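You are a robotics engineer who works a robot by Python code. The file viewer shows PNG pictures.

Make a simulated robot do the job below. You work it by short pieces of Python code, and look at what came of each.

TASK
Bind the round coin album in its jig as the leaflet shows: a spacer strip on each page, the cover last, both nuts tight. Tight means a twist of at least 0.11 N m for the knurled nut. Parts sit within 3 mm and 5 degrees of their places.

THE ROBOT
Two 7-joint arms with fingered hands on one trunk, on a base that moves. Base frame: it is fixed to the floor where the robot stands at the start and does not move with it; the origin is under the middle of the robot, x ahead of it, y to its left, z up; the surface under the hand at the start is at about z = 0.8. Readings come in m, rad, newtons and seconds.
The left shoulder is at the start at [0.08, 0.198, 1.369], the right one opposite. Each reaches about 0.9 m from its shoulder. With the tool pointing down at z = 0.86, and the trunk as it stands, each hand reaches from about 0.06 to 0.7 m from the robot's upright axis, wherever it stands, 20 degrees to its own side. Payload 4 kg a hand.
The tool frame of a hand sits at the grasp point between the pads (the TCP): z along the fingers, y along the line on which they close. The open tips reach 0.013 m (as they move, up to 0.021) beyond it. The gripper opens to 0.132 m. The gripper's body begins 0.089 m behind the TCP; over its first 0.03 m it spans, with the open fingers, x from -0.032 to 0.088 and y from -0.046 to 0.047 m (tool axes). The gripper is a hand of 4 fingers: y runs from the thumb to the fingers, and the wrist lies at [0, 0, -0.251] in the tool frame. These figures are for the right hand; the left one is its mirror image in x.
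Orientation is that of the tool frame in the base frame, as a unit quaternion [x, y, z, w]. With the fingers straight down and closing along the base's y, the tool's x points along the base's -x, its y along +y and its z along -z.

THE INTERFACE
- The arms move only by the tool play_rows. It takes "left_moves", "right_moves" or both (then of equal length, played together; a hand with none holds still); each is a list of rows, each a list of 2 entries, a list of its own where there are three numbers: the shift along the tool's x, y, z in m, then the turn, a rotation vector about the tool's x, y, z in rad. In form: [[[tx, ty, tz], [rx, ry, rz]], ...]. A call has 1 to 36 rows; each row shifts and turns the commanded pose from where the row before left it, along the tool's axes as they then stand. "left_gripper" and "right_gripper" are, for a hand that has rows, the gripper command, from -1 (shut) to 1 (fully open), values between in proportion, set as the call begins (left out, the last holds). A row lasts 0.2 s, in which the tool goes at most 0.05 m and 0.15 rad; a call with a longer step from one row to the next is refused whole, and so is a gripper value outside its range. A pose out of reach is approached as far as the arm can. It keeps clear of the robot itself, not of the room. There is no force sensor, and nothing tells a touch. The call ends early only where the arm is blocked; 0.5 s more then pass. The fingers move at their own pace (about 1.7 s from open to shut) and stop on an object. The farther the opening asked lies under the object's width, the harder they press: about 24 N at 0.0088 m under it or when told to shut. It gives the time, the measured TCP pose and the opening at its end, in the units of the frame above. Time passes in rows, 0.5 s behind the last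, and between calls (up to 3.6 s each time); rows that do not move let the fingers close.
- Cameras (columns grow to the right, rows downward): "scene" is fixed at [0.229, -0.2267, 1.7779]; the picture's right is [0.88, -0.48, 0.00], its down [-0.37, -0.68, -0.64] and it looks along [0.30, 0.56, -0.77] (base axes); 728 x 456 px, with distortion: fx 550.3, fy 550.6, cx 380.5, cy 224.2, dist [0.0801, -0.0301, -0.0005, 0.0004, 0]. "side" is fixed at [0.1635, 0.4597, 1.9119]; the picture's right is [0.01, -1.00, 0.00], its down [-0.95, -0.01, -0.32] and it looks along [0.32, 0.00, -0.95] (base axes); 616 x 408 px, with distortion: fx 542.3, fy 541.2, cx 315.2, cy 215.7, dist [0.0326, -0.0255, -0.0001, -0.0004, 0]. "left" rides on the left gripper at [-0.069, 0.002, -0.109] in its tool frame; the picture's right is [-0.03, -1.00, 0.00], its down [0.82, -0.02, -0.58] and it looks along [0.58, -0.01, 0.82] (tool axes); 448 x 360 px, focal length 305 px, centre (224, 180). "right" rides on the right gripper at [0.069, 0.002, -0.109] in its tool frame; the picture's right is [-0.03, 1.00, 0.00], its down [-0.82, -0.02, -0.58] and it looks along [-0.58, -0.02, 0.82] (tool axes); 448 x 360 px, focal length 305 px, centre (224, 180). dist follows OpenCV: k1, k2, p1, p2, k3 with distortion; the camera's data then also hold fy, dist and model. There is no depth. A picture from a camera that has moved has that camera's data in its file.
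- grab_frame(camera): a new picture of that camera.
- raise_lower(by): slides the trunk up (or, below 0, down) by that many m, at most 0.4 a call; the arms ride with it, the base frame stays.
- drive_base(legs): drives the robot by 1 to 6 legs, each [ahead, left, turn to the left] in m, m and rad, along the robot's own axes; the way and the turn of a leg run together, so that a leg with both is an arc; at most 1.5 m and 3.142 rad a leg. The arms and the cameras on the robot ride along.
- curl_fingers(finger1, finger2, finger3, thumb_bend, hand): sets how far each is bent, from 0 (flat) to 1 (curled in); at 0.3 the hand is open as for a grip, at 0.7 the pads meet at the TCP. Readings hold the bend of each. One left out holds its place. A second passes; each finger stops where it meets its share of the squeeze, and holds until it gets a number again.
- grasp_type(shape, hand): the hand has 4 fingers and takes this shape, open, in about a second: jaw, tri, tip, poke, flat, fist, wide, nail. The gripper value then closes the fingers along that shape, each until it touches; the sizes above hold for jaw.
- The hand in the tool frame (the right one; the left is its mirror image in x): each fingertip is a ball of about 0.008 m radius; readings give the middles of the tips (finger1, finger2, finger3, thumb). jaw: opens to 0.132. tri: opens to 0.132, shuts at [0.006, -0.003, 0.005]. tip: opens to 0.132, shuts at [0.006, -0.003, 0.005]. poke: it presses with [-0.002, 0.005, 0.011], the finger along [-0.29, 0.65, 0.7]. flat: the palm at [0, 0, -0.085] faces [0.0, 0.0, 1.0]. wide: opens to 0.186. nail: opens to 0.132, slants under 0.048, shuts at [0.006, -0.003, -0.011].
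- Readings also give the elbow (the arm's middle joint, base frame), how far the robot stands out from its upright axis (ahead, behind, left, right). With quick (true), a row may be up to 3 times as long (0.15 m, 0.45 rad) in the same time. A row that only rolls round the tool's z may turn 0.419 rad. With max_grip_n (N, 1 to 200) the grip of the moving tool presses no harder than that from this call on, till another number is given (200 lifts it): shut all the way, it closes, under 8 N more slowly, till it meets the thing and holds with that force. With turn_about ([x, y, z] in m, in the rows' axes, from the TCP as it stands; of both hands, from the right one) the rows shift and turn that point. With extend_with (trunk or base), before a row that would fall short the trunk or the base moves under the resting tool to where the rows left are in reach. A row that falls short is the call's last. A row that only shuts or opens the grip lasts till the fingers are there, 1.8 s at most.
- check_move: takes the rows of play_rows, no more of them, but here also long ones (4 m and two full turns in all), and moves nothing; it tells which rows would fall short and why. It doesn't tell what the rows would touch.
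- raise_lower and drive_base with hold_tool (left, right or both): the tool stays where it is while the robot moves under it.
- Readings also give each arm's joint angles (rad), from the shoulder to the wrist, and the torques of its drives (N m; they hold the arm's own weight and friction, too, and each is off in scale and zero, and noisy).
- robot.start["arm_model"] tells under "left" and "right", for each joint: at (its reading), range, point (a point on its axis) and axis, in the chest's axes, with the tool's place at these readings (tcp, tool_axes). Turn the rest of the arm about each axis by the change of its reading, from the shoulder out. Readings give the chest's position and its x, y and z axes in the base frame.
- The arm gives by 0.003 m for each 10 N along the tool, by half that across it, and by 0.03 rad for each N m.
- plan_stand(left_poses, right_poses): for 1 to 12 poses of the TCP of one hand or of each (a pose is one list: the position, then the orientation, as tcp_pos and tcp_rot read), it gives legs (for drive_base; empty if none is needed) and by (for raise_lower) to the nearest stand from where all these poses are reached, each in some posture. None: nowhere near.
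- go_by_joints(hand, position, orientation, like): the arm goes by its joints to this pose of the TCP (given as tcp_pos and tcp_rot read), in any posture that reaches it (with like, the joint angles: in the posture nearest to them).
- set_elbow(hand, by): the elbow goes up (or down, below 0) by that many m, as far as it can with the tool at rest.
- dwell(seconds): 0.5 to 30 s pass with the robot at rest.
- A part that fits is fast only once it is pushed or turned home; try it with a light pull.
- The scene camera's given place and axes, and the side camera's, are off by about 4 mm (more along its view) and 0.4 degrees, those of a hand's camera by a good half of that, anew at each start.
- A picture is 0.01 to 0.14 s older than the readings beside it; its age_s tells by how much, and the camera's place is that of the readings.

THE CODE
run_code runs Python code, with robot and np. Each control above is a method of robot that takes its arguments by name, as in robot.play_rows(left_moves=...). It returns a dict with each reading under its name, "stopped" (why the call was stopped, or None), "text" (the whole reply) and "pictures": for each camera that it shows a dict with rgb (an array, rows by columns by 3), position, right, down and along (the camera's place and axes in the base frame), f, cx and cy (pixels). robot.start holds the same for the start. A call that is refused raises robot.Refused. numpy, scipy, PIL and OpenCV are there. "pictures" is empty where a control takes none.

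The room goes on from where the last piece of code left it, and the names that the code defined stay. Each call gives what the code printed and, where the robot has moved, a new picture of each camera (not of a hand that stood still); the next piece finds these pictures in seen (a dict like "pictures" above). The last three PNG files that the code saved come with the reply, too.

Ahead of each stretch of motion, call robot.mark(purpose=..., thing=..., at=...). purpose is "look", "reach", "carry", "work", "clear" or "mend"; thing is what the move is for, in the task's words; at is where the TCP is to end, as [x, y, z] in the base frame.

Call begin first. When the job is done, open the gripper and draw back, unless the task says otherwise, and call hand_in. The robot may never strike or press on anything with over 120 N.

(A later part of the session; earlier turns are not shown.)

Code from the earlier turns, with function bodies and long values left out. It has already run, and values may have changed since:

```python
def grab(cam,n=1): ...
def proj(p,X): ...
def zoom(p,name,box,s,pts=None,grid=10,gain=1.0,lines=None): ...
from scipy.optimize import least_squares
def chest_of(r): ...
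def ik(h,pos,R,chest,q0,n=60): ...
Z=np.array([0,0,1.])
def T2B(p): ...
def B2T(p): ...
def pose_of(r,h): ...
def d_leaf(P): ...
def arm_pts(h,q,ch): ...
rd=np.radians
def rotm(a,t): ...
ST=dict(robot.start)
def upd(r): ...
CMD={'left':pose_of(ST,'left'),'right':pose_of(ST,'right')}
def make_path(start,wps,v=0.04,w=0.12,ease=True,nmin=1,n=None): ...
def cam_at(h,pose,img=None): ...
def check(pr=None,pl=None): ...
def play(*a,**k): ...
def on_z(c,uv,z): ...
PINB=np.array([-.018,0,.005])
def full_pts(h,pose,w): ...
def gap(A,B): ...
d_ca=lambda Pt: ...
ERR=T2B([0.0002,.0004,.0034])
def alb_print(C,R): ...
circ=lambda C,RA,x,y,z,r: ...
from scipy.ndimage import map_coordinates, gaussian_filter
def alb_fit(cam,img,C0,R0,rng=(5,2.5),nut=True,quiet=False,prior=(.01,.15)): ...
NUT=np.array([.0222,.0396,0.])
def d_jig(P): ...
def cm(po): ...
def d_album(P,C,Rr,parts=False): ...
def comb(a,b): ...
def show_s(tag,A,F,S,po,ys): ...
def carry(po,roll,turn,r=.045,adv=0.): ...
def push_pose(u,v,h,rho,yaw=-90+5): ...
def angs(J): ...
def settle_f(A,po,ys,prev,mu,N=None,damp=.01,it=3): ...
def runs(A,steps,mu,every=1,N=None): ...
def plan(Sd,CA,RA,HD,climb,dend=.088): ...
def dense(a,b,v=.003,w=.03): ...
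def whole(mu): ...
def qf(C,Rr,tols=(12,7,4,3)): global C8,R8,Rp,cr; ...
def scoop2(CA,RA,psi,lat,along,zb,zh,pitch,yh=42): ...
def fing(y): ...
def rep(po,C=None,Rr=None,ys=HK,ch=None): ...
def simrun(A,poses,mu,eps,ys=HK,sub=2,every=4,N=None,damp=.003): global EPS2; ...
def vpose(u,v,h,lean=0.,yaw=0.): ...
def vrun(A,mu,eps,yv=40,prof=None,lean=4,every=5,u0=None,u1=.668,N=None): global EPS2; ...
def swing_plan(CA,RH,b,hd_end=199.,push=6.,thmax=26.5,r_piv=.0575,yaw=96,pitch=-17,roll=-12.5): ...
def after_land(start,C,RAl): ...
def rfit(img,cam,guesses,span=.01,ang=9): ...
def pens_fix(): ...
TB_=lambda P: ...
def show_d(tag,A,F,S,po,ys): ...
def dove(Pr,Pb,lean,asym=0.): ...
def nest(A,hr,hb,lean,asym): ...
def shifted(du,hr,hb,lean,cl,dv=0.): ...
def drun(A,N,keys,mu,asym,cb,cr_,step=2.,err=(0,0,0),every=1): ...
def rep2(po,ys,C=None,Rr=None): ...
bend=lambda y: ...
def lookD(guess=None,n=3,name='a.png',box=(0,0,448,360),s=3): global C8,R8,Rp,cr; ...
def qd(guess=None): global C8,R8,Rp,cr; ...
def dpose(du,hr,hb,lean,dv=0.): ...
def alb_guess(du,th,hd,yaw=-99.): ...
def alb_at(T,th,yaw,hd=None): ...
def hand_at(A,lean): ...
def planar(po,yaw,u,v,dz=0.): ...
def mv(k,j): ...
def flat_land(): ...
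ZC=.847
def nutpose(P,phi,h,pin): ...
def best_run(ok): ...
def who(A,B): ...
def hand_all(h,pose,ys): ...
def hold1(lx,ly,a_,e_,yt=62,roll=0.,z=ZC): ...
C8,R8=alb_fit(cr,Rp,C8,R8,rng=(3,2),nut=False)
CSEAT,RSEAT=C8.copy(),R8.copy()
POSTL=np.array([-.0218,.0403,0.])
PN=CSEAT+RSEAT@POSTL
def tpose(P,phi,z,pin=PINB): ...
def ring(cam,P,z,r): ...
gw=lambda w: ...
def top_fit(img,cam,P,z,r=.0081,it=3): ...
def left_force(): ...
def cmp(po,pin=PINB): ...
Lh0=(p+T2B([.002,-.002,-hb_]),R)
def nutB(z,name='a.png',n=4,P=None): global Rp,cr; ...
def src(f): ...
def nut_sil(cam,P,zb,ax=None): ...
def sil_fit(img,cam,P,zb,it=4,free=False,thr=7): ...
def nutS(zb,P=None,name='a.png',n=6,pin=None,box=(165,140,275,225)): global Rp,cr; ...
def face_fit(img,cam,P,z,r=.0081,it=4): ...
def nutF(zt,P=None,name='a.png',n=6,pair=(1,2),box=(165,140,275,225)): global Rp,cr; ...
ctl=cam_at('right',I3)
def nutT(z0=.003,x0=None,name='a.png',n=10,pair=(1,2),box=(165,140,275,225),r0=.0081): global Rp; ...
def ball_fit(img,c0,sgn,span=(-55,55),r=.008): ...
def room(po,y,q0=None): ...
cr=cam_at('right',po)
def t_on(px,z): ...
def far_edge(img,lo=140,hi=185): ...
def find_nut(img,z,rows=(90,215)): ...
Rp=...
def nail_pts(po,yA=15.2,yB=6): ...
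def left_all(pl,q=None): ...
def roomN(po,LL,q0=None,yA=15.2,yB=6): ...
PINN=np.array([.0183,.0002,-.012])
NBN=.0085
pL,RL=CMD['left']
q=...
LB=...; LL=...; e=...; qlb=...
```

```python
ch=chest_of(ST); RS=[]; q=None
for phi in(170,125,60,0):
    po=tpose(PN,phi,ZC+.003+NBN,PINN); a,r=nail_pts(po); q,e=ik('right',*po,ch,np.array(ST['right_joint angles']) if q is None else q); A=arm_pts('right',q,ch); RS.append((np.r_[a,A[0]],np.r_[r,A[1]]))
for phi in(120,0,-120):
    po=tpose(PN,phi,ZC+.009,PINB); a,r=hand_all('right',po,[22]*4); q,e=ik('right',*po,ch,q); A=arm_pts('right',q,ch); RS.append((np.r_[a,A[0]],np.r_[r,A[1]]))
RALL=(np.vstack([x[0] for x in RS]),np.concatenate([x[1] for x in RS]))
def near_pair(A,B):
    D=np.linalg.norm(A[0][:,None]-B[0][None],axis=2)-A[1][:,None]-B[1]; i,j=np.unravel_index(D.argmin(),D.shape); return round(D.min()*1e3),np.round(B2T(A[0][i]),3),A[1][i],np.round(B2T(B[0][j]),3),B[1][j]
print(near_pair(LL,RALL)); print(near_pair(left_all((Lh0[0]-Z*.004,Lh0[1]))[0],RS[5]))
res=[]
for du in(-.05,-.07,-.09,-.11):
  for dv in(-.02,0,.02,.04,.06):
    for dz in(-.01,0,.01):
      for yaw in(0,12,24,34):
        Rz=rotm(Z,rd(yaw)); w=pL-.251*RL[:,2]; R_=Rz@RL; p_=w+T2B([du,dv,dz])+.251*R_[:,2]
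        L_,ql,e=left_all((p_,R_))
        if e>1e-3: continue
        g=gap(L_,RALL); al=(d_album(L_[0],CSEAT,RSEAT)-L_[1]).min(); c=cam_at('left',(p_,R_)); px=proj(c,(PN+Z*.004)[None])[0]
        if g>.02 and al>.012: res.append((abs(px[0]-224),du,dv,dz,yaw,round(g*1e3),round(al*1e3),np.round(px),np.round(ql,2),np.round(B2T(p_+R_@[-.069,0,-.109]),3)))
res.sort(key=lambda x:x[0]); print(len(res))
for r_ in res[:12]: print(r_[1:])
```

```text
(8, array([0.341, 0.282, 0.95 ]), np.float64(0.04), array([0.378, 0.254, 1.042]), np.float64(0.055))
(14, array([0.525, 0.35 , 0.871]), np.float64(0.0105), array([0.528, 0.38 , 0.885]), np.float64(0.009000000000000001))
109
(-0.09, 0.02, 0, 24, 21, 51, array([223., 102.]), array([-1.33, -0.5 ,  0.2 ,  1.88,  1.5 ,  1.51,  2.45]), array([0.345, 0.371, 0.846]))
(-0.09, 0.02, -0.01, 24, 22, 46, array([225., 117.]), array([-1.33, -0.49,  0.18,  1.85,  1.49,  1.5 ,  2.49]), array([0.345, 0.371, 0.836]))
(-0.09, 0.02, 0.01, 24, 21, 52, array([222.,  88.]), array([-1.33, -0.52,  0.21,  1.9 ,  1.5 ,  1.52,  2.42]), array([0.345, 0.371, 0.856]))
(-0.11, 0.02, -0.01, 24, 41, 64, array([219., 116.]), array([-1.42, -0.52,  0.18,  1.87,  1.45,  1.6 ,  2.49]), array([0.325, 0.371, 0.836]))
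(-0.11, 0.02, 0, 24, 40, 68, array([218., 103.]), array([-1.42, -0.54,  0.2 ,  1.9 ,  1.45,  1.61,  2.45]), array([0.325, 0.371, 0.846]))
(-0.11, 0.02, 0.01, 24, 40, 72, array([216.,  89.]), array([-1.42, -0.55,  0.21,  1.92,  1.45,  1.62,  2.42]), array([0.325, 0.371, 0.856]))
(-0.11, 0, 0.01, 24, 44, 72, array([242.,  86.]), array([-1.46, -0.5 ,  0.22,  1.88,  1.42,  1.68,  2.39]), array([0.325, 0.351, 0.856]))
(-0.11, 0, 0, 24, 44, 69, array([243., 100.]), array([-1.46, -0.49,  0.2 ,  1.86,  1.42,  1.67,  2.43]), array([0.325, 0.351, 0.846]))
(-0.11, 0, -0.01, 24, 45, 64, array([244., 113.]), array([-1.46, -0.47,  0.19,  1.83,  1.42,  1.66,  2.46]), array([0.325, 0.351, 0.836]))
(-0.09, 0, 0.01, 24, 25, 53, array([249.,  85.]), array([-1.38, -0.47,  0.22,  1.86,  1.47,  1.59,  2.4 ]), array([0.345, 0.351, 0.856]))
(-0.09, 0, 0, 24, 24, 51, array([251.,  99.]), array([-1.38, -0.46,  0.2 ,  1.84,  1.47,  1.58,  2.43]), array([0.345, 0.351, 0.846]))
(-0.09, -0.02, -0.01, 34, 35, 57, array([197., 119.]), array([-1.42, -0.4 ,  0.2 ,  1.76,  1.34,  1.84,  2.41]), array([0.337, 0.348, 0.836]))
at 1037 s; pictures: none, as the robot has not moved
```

```python
def left_rest(du,dv,dz,yaw):
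    R_=rotm(Z,rd(yaw))@RL; w=pL-.251*RL[:,2]; return w+T2B([du,dv,dz])+.251*R_[:,2],R_
LB=left_rest(-.086,-.015,.012,27); LL,qlb,e=left_all(LB); print(near_pair(LL,RALL),np.round(proj(cam_at('left',LB),(PN+Z*.004)[None])[0]),np.round(qlb,2))
pl=make_path(CMD['left'],[left_rest(-.04,-.007,.011,8),LB],v=.012,w=.06); print(len(pl),[int((d_album(left_all(x)[0][0],CSEAT,RSEAT)-left_all(x)[0][1]).min()*1e3) for x in pl])
p,R=CMD['right']; UP=[(p+Z*z,R) for z in(.004,.011,.019,.028)]
off=T2B([.002,0,0]); dR=np.eye(3)
N1=pose_of(ST,'right')[0]+pose_of(ST,'right')[1]@PINN
HP=cm(tpose(PN,168,ZC+.0075+NBN+.012,PINN))
wps=[cm(tpose(N1*.93+PN*.07,25,.862,PINN)),cm(tpose(N1*.55+PN*.45,85,.889,PINN)),cm(tpose(N1*.12+PN*.88,145,.884,PINN)),HP]
pr=UP+make_path(UP[-1],wps,v=.02,w=.14); print(len(pr))
q=None; ql=None
for i,po in enumerate(pr):
    L_,ql,_=left_all(pl[min(i,len(pl)-1)],ql); s,q=roomN(po,L_,q)
    nb=po[0]+po[1]@(PINN+[0,0,NBN]); 
    if i%2==0 or i==len(pr)-1: print(i,np.round(B2T(nb),3),s,'nut %.0f'%((d_album(nb[None],CSEAT,RSEAT).min()-.009)*1e3))
print(check(pr,pl))
```

```text
(25, array([0.478, 0.38 , 0.901]), np.float64(0.008), array([0.522, 0.392, 0.9  ]), np.float64(0.0118)) [246.  82.] [-1.4  -0.43  0.23  1.83  1.43  1.68  2.37]
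13 [10, 14, 17, 19, 19, 22, 29, 37, 43, 45, 48, 51, 53]
26
0 [0.71  0.411 0.802] cover 48.8 farnut 47.9 jig 43 rack 26 leaflet 46 circle 82 left 85 ik 0.0000 q7 -0.49 nut 60
2 [0.71  0.411 0.817] cover 53.4 farnut 60.6 jig 44 rack 33 leaflet 54 circle 85 left 99 ik 0.0001 q7 -0.46 nut 58
4 [0.709 0.412 0.831] cover 54.4 farnut 73.0 jig 44 rack 39 leaflet 61 circle 88 left 104 ik 0.0001 q7 -0.50 nut 56
6 [0.703 0.412 0.849] cover 51.2 farnut 66.0 jig 42 rack 47 leaflet 71 circle 96 left 104 ik 0.0000 q7 -0.72 nut 51
8 [0.693 0.411 0.861] cover 40.5 farnut 48.2 jig 43 rack 53 leaflet 83 circle 102 left 102 ik 0.0002 q7 -0.94 nut 43
10 [0.678 0.412 0.87 ] cover 32.8 farnut 31.9 jig 47 rack 60 leaflet 102 circle 111 left 98 ik 0.0000 q7 -1.15 nut 34
12 [0.662 0.413 0.878] cover 31.6 farnut 24.4 jig 53 rack 66 leaflet 124 circle 120 left 93 ik 0.0000 q7 -1.36 nut 28
14 [0.646 0.416 0.88 ] cover 32.9 farnut 23.3 jig 56 rack 67 leaflet 141 circle 129 left 84 ik 0.0002 q7 -1.57 nut 26
16 [0.631 0.419 0.88 ] cover 32.6 farnut 20.6 jig 55 rack 66 leaflet 155 circle 137 left 73 ik 0.0000 q7 -1.79 nut 16
18 [0.613 0.42  0.879] cover 31.4 farnut 19.7 jig 54 rack 64 leaflet 173 circle 144 left 60 ik 0.0000 q7 -2.00 nut 11
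20 [0.596 0.42  0.877] cover 29.6 farnut 17.8 jig 53 rack 62 leaflet 193 circle 151 left 47 ik 0.0000 q7 -2.22 nut 10
22 [0.581 0.422 0.875] cover 27.2 farnut 18.8 jig 50 rack 61 leaflet 212 circle 156 left 38 ik 0.0002 q7 -2.45 nut 15
24 [0.569 0.423 0.868] cover 20.7 farnut 25.0 jig 44 rack 57 leaflet 225 circle 159 left 28 ik 0.0002 q7 -2.70 nut 5
25 [0.566 0.423 0.866] cover 18.8 farnut 27.3 jig 42 rack 56 leaflet 226 circle 159 left 26 ik 0.0001 q7 -2.76 nut 3
every row is in reach
True
at 1037 s; pictures: scene, side
```

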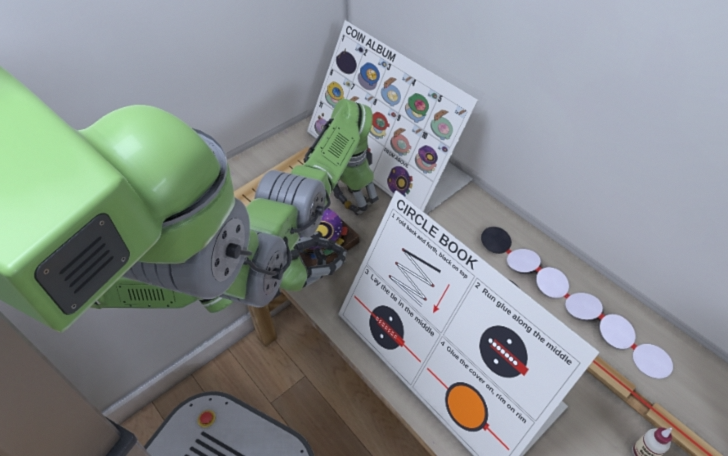

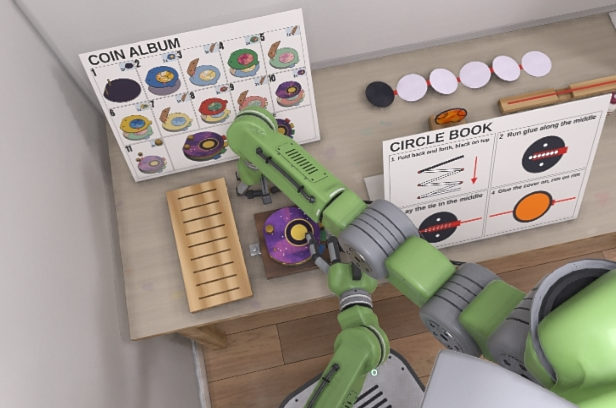

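```python
robot.mark(purpose='carry',thing='second knurled nut',at=tpose(PN,168,ZC+.003+NBN,PINN)[0].tolist())
play(right=pr[:4],left=pl[:4]); Rp=grab('right',3); fe=far_edge(Rp); print(fe,ST['right_fingertips']); RN1=Rp
if abs(fe-160.3)<2.5:
    play(right=pr[4:],left=pl[4:]); Rp=grab('right',8); print(far_edge(Rp),ST['right_fingertips'],ST['right_joint torques'])
    Lp=grab('left',16); zoom(Lp,'b.png',(170,30,330,140),7,grid=10,gain=2.0)
zoom(Rp,'a.png',(0,0,448,260),2.6,grid=20,gain=1.4)
```

```text
right n 4 err mm [-2.5 -0.4  0.8] mrad [ -3. -10.  -1.] w 0.0076 q [-0.192, 0.417, 0.703, 0.426, 0.6, -1.88, -0.431] t 1037.7
left n 4 err mm [-4.8 -0.9  0.2] mrad [ 2. -3. -2.] w 0.0321 q [-1.237, -0.361, 0.223, 1.775, 1.763, 1.096, 2.344] t 1037.7
159.71630889798155 [[0.018, 0.0154, -0.0122], [-0.0179, 0.0051, -0.0122], [-0.0185, -0.0066, -0.0123], [0.0177, -0.0153, -0.0112]]
right n 22 err mm [-3.2  1.  -1.9] mrad [-1. -4.  1.] w 0.0076 q [-0.459, -0.195, 0.927, 1.183, 0.953, -2.466, -2.747] t 1042.5
left n 22 err mm [-4.7 -0.6 -0.4] mrad [-0. -3.  4.] w 0.0322 q [-1.424, -0.438, 0.25, 1.822, 1.403, 1.719, 2.358] t 1042.5
159.68877901478473 [[0.018, 0.0154, -0.0122], [-0.0179, 0.0051, -0.0122], [-0.0185, -0.0066, -0.0123], [0.0177, -0.0153, -0.0112]] [0.44, 12.47, 13.15, 9.41, -0.06, -0.16, 0.06]
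at 1043 s; pictures: scene, right, left, side, b.png, a.png
```

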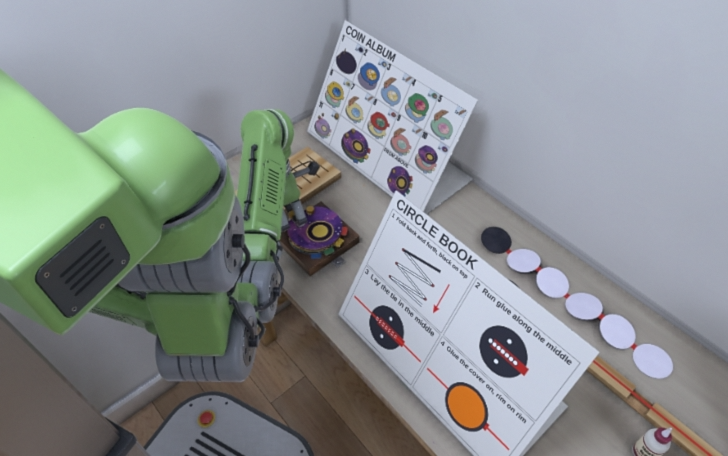

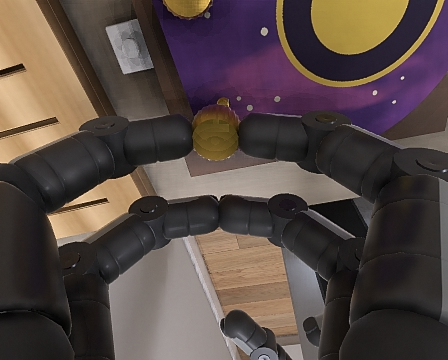

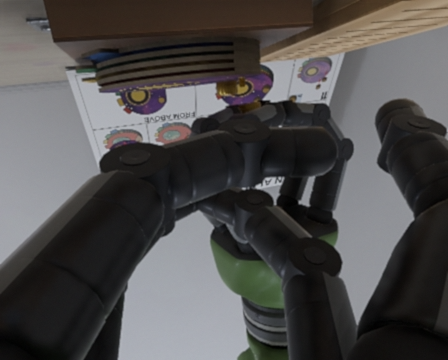

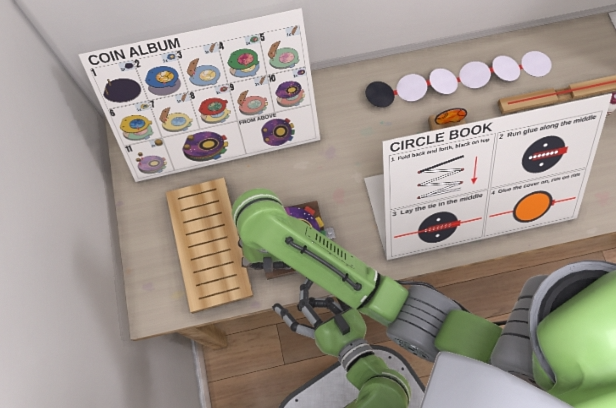

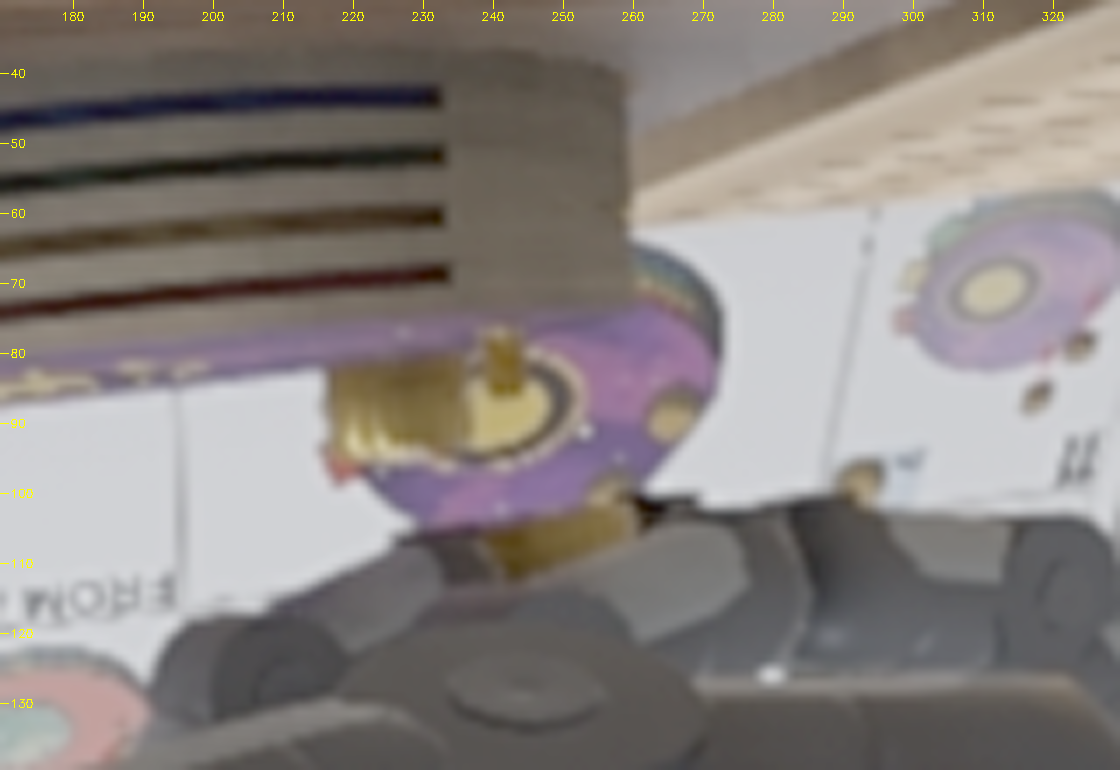

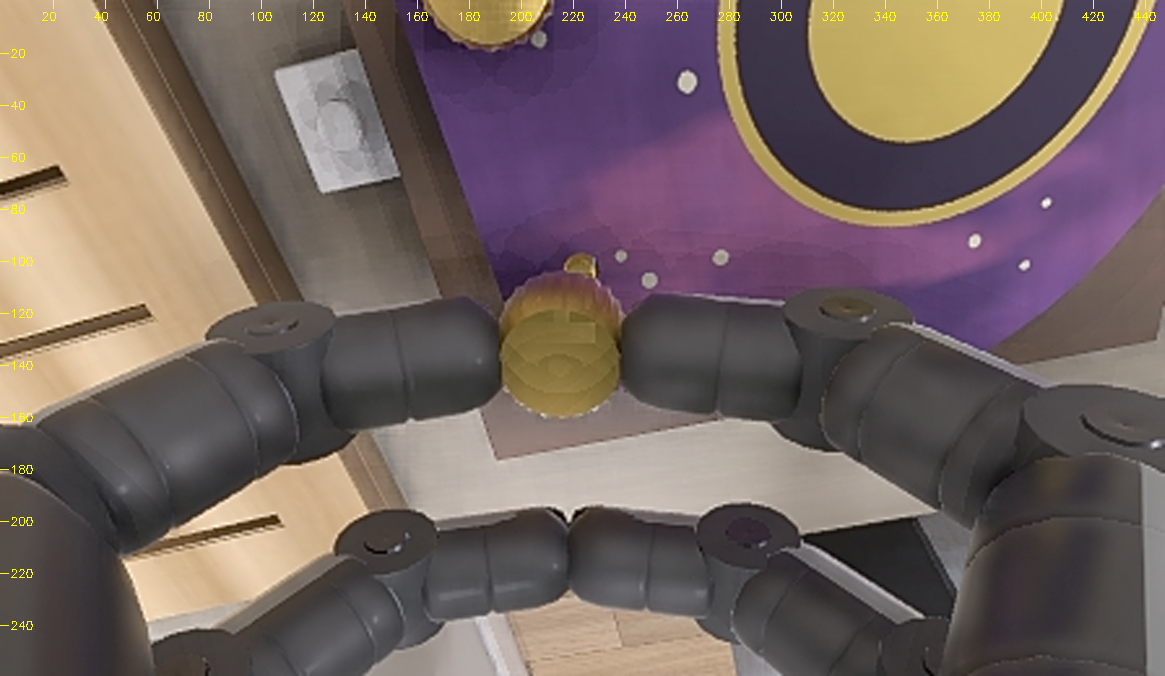

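```python
def face2(img,x0,z,r=.0081,it=4):
    "top face of the held nut from its near and far arcs only"
    A=img['avg']; Y=gaussian_filter(A[...,0]+A[...,1]-2*A[...,2],.5); G_=gaussian_filter(A[...,1]/(A[...,0]+1),.5); P=np.array(x0,float)
    t_=rd(np.r_[np.linspace(-50,50,15),np.linspace(130,230,15)])
    for _ in range(it):
        Q=proj(ctl,np.c_[P[0]+r*np.cos(t_),P[1]+r*np.sin(t_),z+0*t_]); Q2=proj(ctl,np.c_[P[0]+r*1.1*np.cos(t_),P[1]+r*1.1*np.sin(t_),z+0*t_]); N=Q2-Q; N/=np.linalg.norm(N,axis=1)[:,None]
        s=np.arange(-3,3.01,.25); E=[]
        for i in range(len(t_)):
            q=Q[i]+s[:,None]*N[i]; M=G_*300 if i<15 else Y; g=-np.gradient(map_coordinates(M,(q[:,1],q[:,0]),order=1))*4; j=g.argmax()
            if g[j]>4 and 2<j<len(s)-3: w=np.clip(g[j-3:j+4]-.5*g[j],0,None); E.append((t_[i],Q[i]+(w@s[j-3:j+4]/w.sum())*N[i],N[i]))
        te=np.array([e[0] for e in E]); Qe=np.array([e[1] for e in E]); Ne=np.array([e[2] for e in E])
        f=lambda x:np.r_[((proj(ctl,np.c_[x[0]+x[2]*np.cos(te),x[1]+x[2]*np.sin(te),z+0*te])-Qe)*Ne).sum(1)/.3,(x[2]-.0081)/.0003]
        sol=least_squares(f,[P[0],P[1],r],x_scale=.001,loss='soft_l1'); P[:2]=sol.x[:2]; r=sol.x[2]
    return np.r_[P[:2],z],r,len(E)
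ZTOPN=-.0153
def post_look(name='a.png',box=(170,70,270,170)):
    global Rp,cr,C8,R8,NT,ERR
    Rp=grab('right',8); po=pose_of(ST,'right'); cr=cam_at('right',po)
    ns,C,Rr=rfit(Rp,cr,[(CSEAT,RSEAT)],span=.005,ang=3); C8,R8=alb_fit(cr,Rp,C,Rr,rng=(4,2),nut=False,prior=(.005,.01)); alb_print(C8,R8)
    NT,r_,ne=face2(Rp,np.array([.0184,-.0003,ZTOPN]),ZTOPN); nb=po[0]+po[1]@(NT+[0,0,.012]); l=R8.T@(nb-C8); ERR=R8@(l-POSTL)
    print('nut in hand',np.round(NT*1e3,2),'r %.2f n %d'%(r_*1e3,ne),'underside local',np.round(l*1e3,2),'minus post',np.round((l-POSTL)*1e3,2),'hand tilt',np.round(np.degrees((R8.T@po[1][:,2])[:2]),2))
    zoom(Rp,name,box,10,grid=10,gain=1.5,lines=[ring(ctl,NT,ZTOPN,r_),ring(ctl,NT,ZTOPN+.012,.009)]+[proj(cr,circ(C8,R8,POSTL[0],POSTL[1],z,.0025)) for z in(0,.0075)])
post_look()
pl_=pose_of(ST,'left'); cl=cam_at('left',pl_); po=pose_of(ST,'right')
Ls=[proj(cl,circ(C8,R8,POSTL[0],POSTL[1],z,.0025)) for z in(0,.0075)]+[proj(cl,circ(C8,R8,NUT[0],NUT[1],z,.009)) for z in(0,.012)]
t_=np.linspace(0,2*np.pi,40); Ls+=[proj(cl,po[0]+(NT+np.c_[.009*np.cos(t_),.009*np.sin(t_),z+0*t_])@po[1].T) for z in(0,.012)]
zoom(Lp,'b.png',(200,60,290,125),12,grid=10,gain=2.0,lines=Ls)
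```

```text
109 edges 0 on nut 8 stars, rms px 0.13
album centre [0.5884 0.3818 0.8465] yaw 3.2 normal [ 0.003 -0.009  1.   ]
nut in hand [ 18.67   0.29 -15.3 ] r 8.11 n 29 underside local [-22.7   43.47  17.53] minus post [-0.9   3.17 17.53] hand tilt [ 0.34 -0.57]
at 1043 s; pictures: a.png, b.png
```

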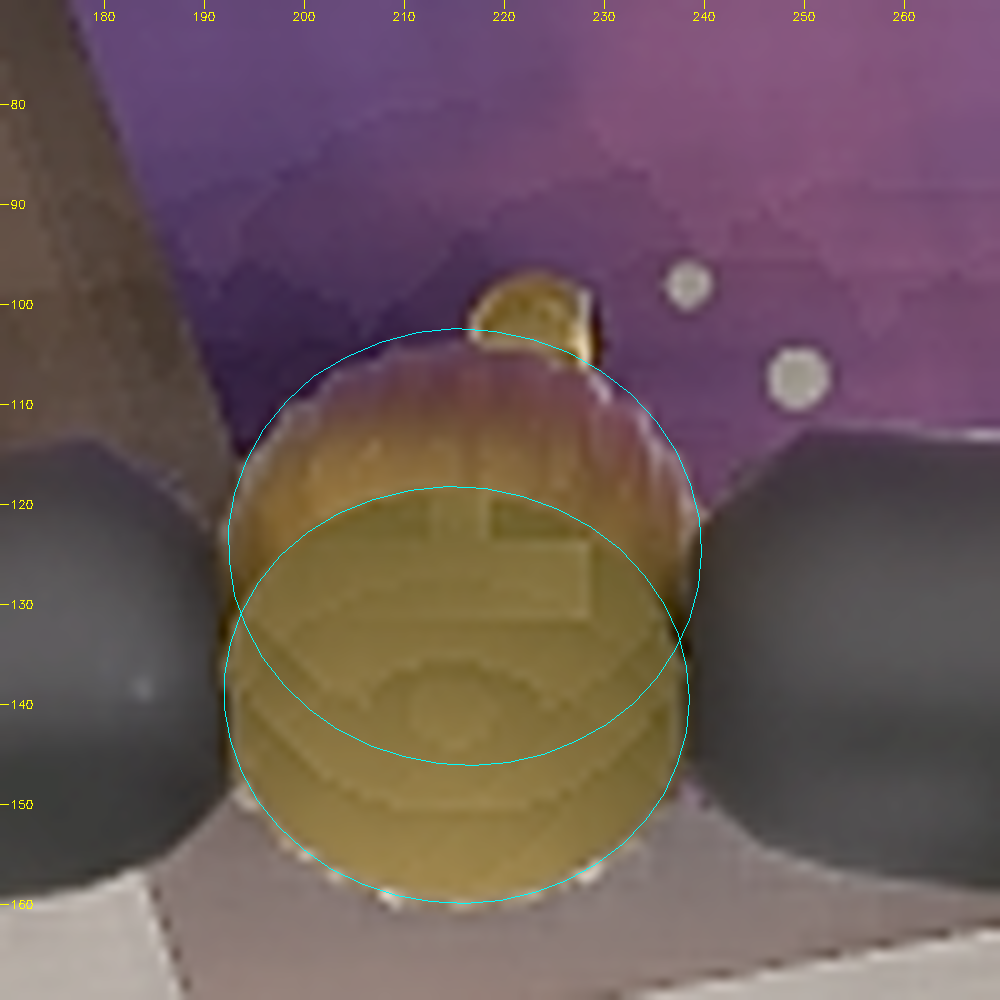

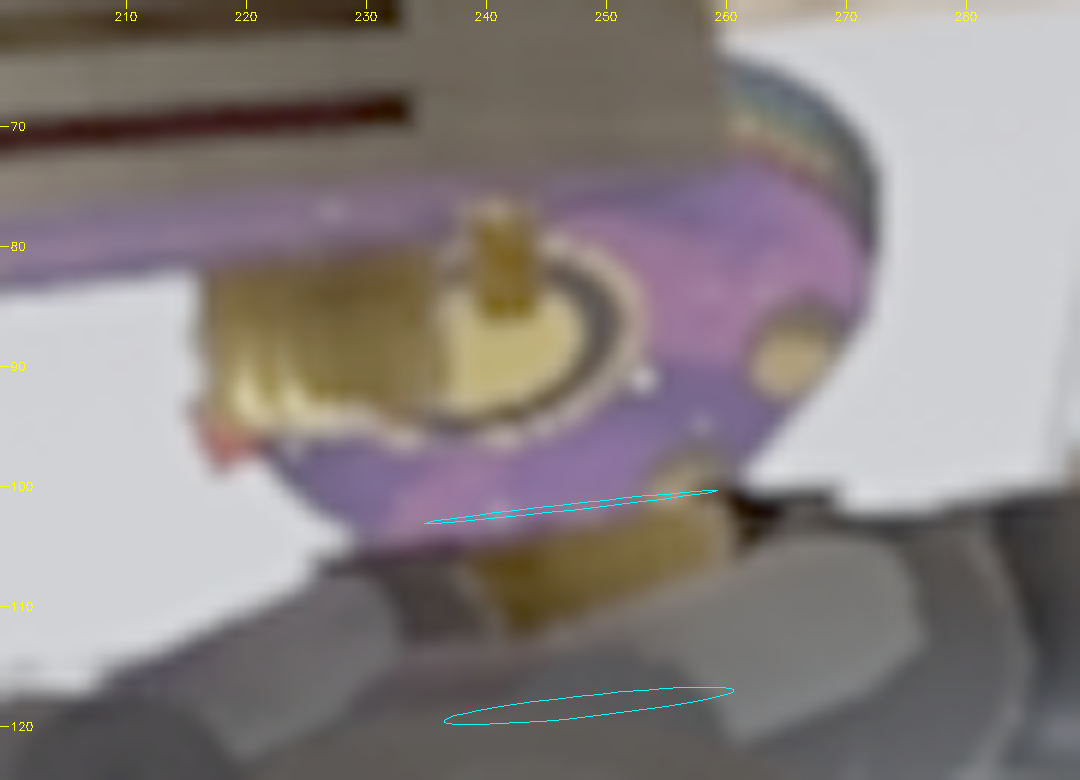

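```python
def acirc(C,Rr,x,y,z,r): t_=np.linspace(0,2*np.pi,41); return C+np.c_[x+r*np.cos(t_),y+r*np.sin(t_),z+0*t_]@Rr.T
def on_album(cam,px,C,Rr,z=0.):
    a=on_z(cam,px,.8); b=on_z(cam,px,.9); la,lb=Rr.T@(a-C),Rr.T@(b-C); return la+(lb-la)*(z-la[2])/(lb[2]-la[2])
print(np.round(on_album(cr,(223.1,102.2),C8,R8)*1e3,2),np.round(POSTL*1e3,2))
Rp=grab('right',24)
zoom(Rp,'a.png',(208,88,244,116),28,grid=5,gain=1.6,lines=[proj(cr,acirc(C8,R8,POSTL[0],POSTL[1],z,.0025)) for z in(0,.0075)])
Ls=[proj(cl,acirc(C8,R8,POSTL[0],POSTL[1],z,.0025)) for z in(0,.0075)]+[proj(cl,acirc(C8,R8,NUT[0],NUT[1],z,.009)) for z in(0,.012)]+[proj(cl,po[0]+(NT+np.c_[.009*np.cos(t_),.009*np.sin(t_),z+0*t_])@po[1].T) for z in(.012,)]
Lp=grab('left',40); zoom(Lp,'b.png',(205,65,275,120),15,grid=10,gain=2.0,lines=Ls)
D=grab('scene',10); zoom(D,'c.png',(270,185,370,285),10,grid=10,gain=1.3)
```

```text
[-21.03  40.11   0.  ] [-21.8  40.3   0. ]
at 1043 s; pictures: a.png, b.png, c.png
```

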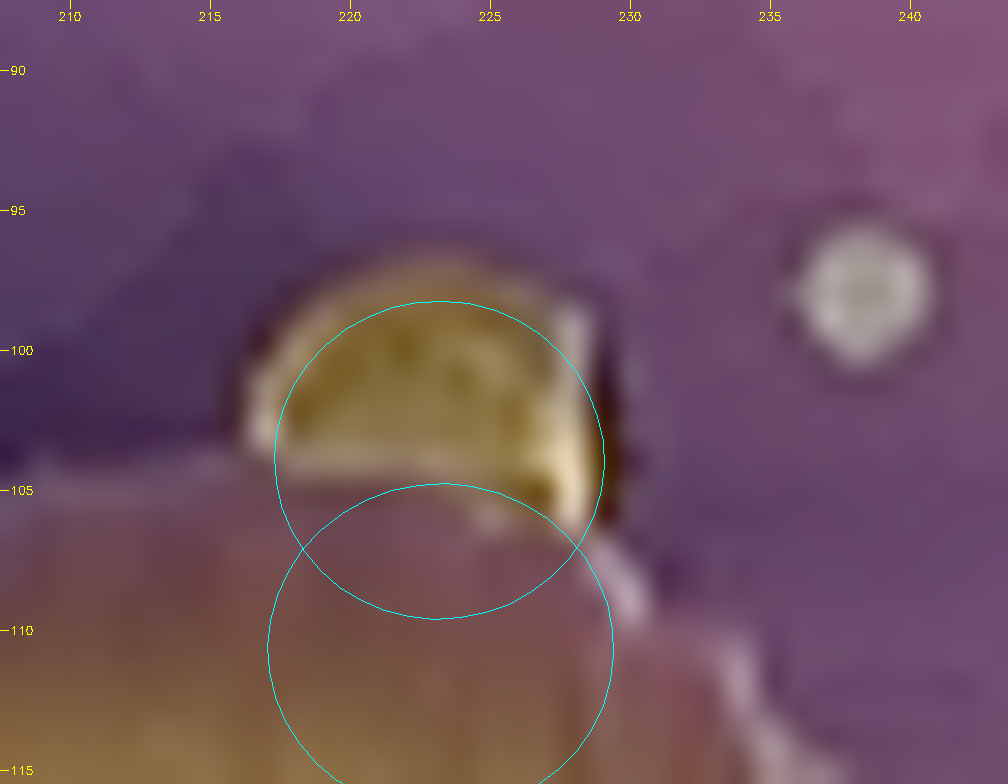

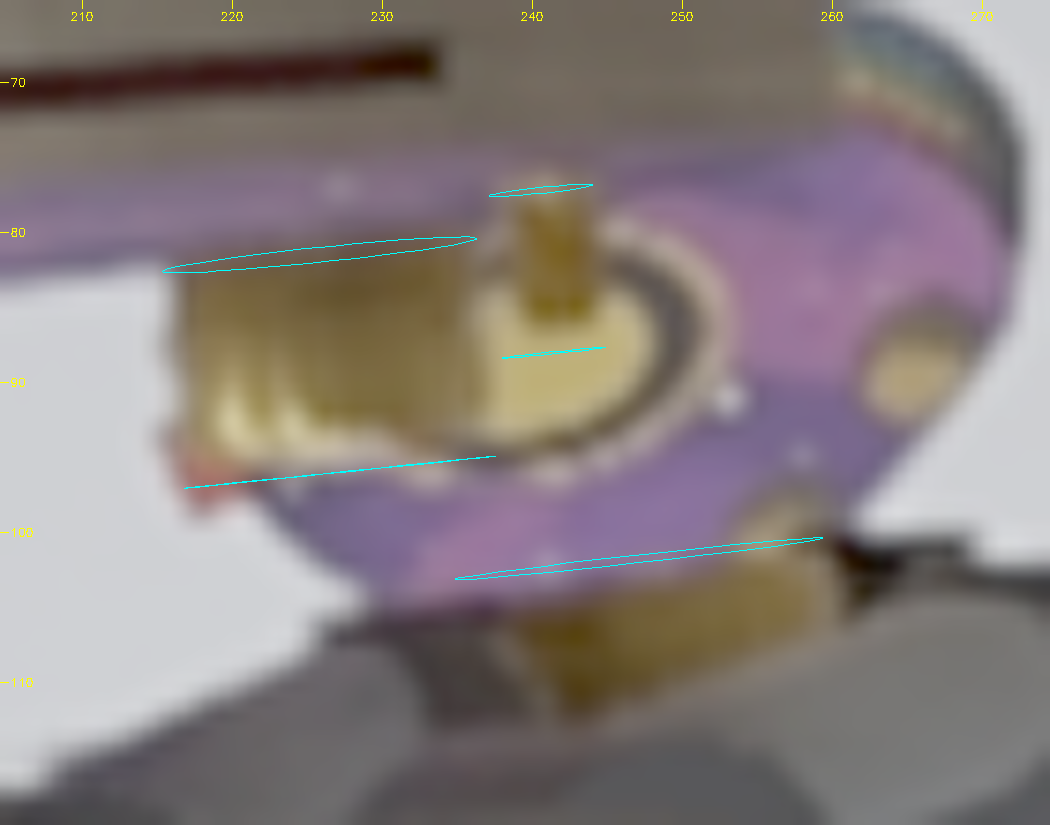

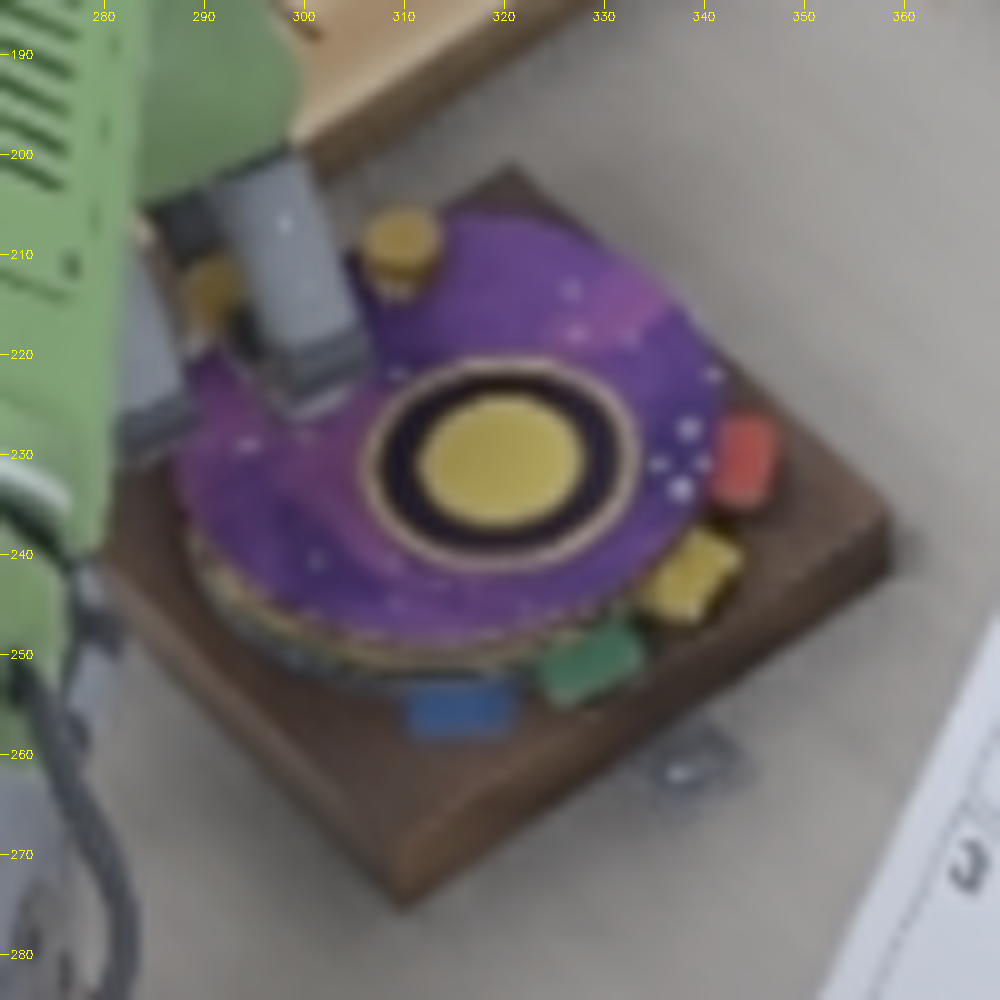

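```python
POSTL=np.array([-.0215,.04035,0.])
p,R=CMD['right']; d=R8@np.array([.0012,-.0032,0])
play(right=[(p+d*.5-Z*.002,R),(p+d-Z*.0055,R),(p+d-Z*.008,R)])
post_look(); print(ST['right_joint torques'])
def left_look(name='b.png',n=24,box=(205,65,275,120)):
    global Lp,cl
    Lp=grab('left',n); cl=cam_at('left',pose_of(ST,'left')); po=pose_of(ST,'right')
    Ls=[proj(cl,acirc(C8,R8,POSTL[0],POSTL[1],z,.002)) for z in(0,.007)]+[proj(cl,acirc(C8,R8,NUT[0],NUT[1],z,.009)) for z in(0,)]+[proj(cl,po[0]+(NT+np.c_[.009*np.cos(t_),.009*np.sin(t_),z+0*t_])@po[1].T) for z in(.011,)]
    zoom(Lp,name,box,15,grid=10,gain=2.0,lines=Ls)
left_look()
```

```text
right n 3 err mm [-1.6  0.1 -1.6] mrad [-3. -3. -3.] w 0.0076 q [-0.45, -0.19, 0.899, 1.192, 0.932, -2.436, -2.775] t 1043.4
116 edges 0 on nut 6 stars, rms px 0.14
album centre [0.5896 0.3808 0.8476] yaw 3.1 normal [-0.001 -0.003  1.   ]
nut in hand [ 18.64   0.35 -15.3 ] r 8.11 n 30 underside local [-21.21  40.05   9.12] minus post [ 0.29 -0.3   9.12] hand tilt [ 0.1  -0.35]
[-0.21, 12.63, 13.06, 10.19, -0.24, -0.06, 0.05]
at 1043 s; pictures: scene, right, side, a.png, b.png
```

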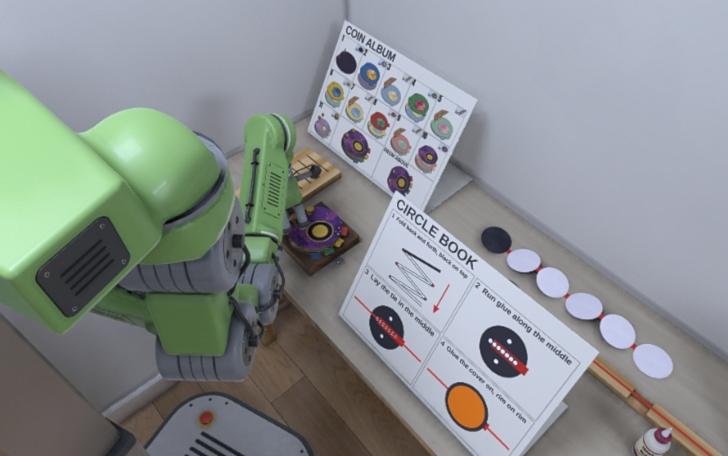

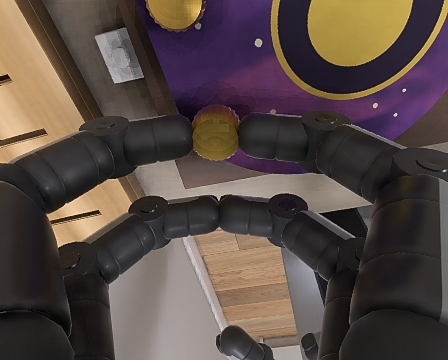

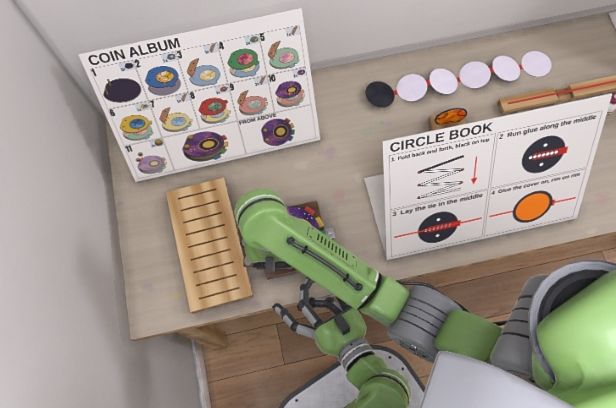

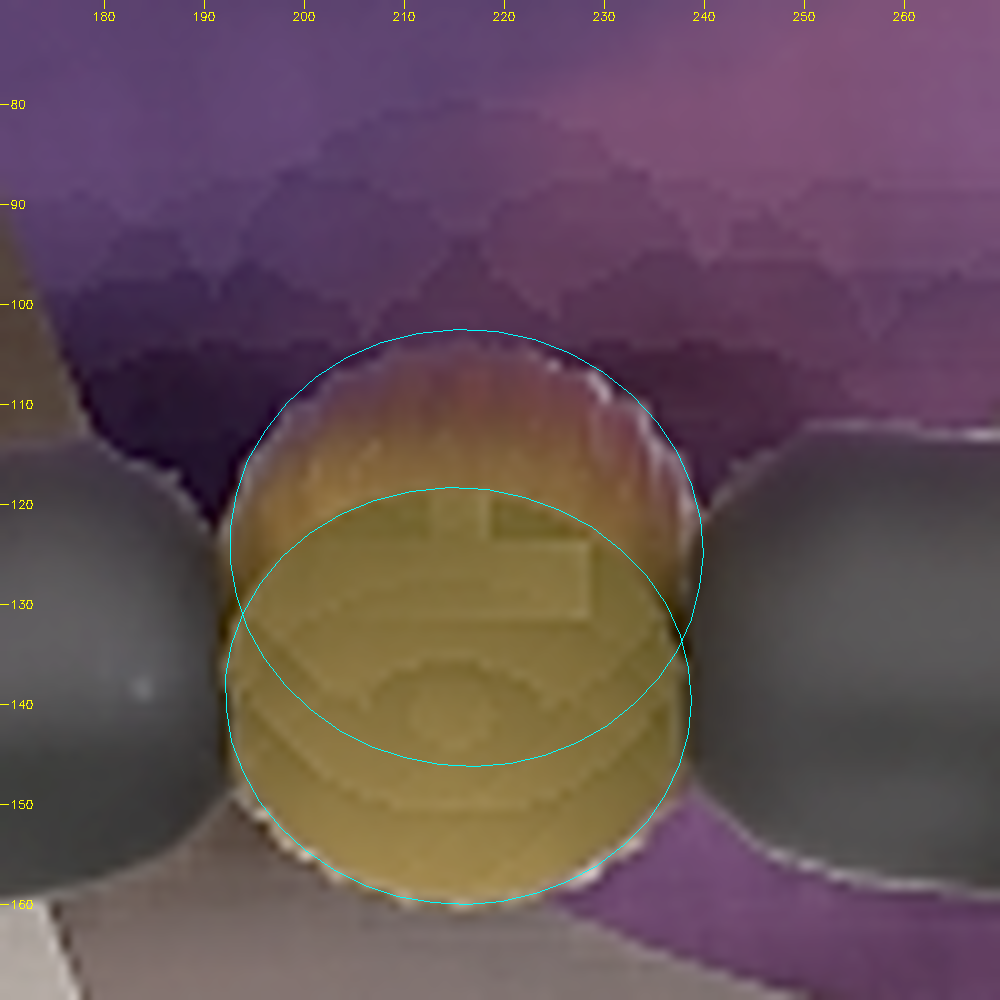

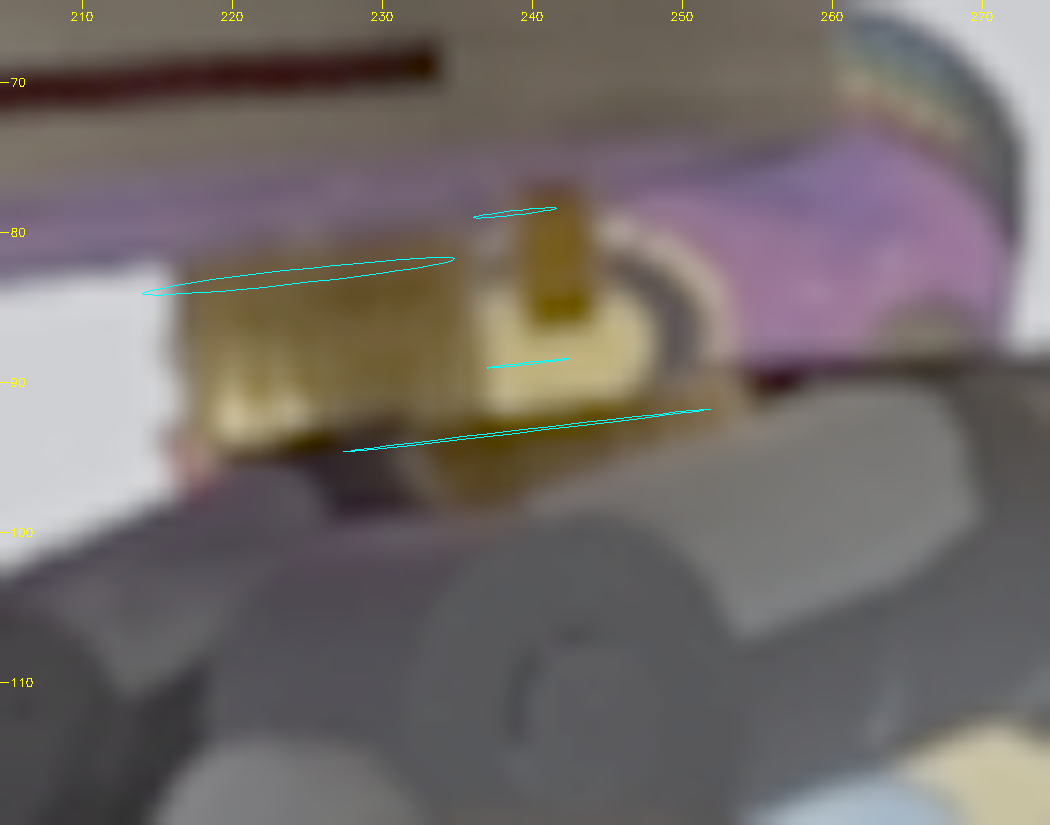

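```python
p,R=CMD['right']; d=R8@np.array([-.0002,.0001,0]); fe0=far_edge(Rp); print(fe0)
robot.mark(purpose='carry',thing='second knurled nut',at=(p+d-Z*.008).tolist())
play(right=[(p+d-Z*z,R) for z in(.0025,.0045,.0062)]); t0=ST['time']; Rq=grab('right',2); fe=far_edge(Rq); print(fe,ST['right_joint torques'])
if abs(fe-fe0)<.9:
    play(right=[(p+d-Z*z,R) for z in(.0074,.0084)]); print(ST['right_joint torques'],ST['right_fingertips'])
post_look(); print(far_edge(Rp)); left_look(n=12)
```

```text
159.769858294091
right n 3 err mm [-3.2  0.4 -0.2] mrad [-3. -5. -3.] w 0.0054 q [-0.45, -0.188, 0.88, 1.197, 0.915, -2.414, -2.789] t 1044.4
159.6383574782861 [0.47, 12.45, 12.32, 9.94, -0.27, -0.14, 0.08]
right n 2 err mm [-2.5  0.2  0.1] mrad [-4. -7. -3.] w 0.0052 q [-0.45, -0.185, 0.871, 1.199, 0.908, -2.405, -2.796] t 1045.1
[-0.04, 11.91, 11.55, 10.02, -0.29, -0.08, 0.08] [[0.0174, 0.0139, -0.0105], [-0.0183, 0.0056, -0.0111], [-0.0182, -0.0065, -0.0105], [0.0177, -0.014, -0.0109]]
110 edges 0 on nut 5 stars, rms px 0.13
album centre [0.5888 0.3809 0.8483] yaw 3.0 normal [-0.    -0.005  1.   ]
nut in hand [ 18.23   0.04 -15.3 ] r 8.05 n 30 underside local [-21.92  40.45   1.65] minus post [-0.42  0.1   1.65] hand tilt [ 0.38 -0.54]
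160.55143752341127
at 1045 s; pictures: scene, right, side, a.png, b.png
```

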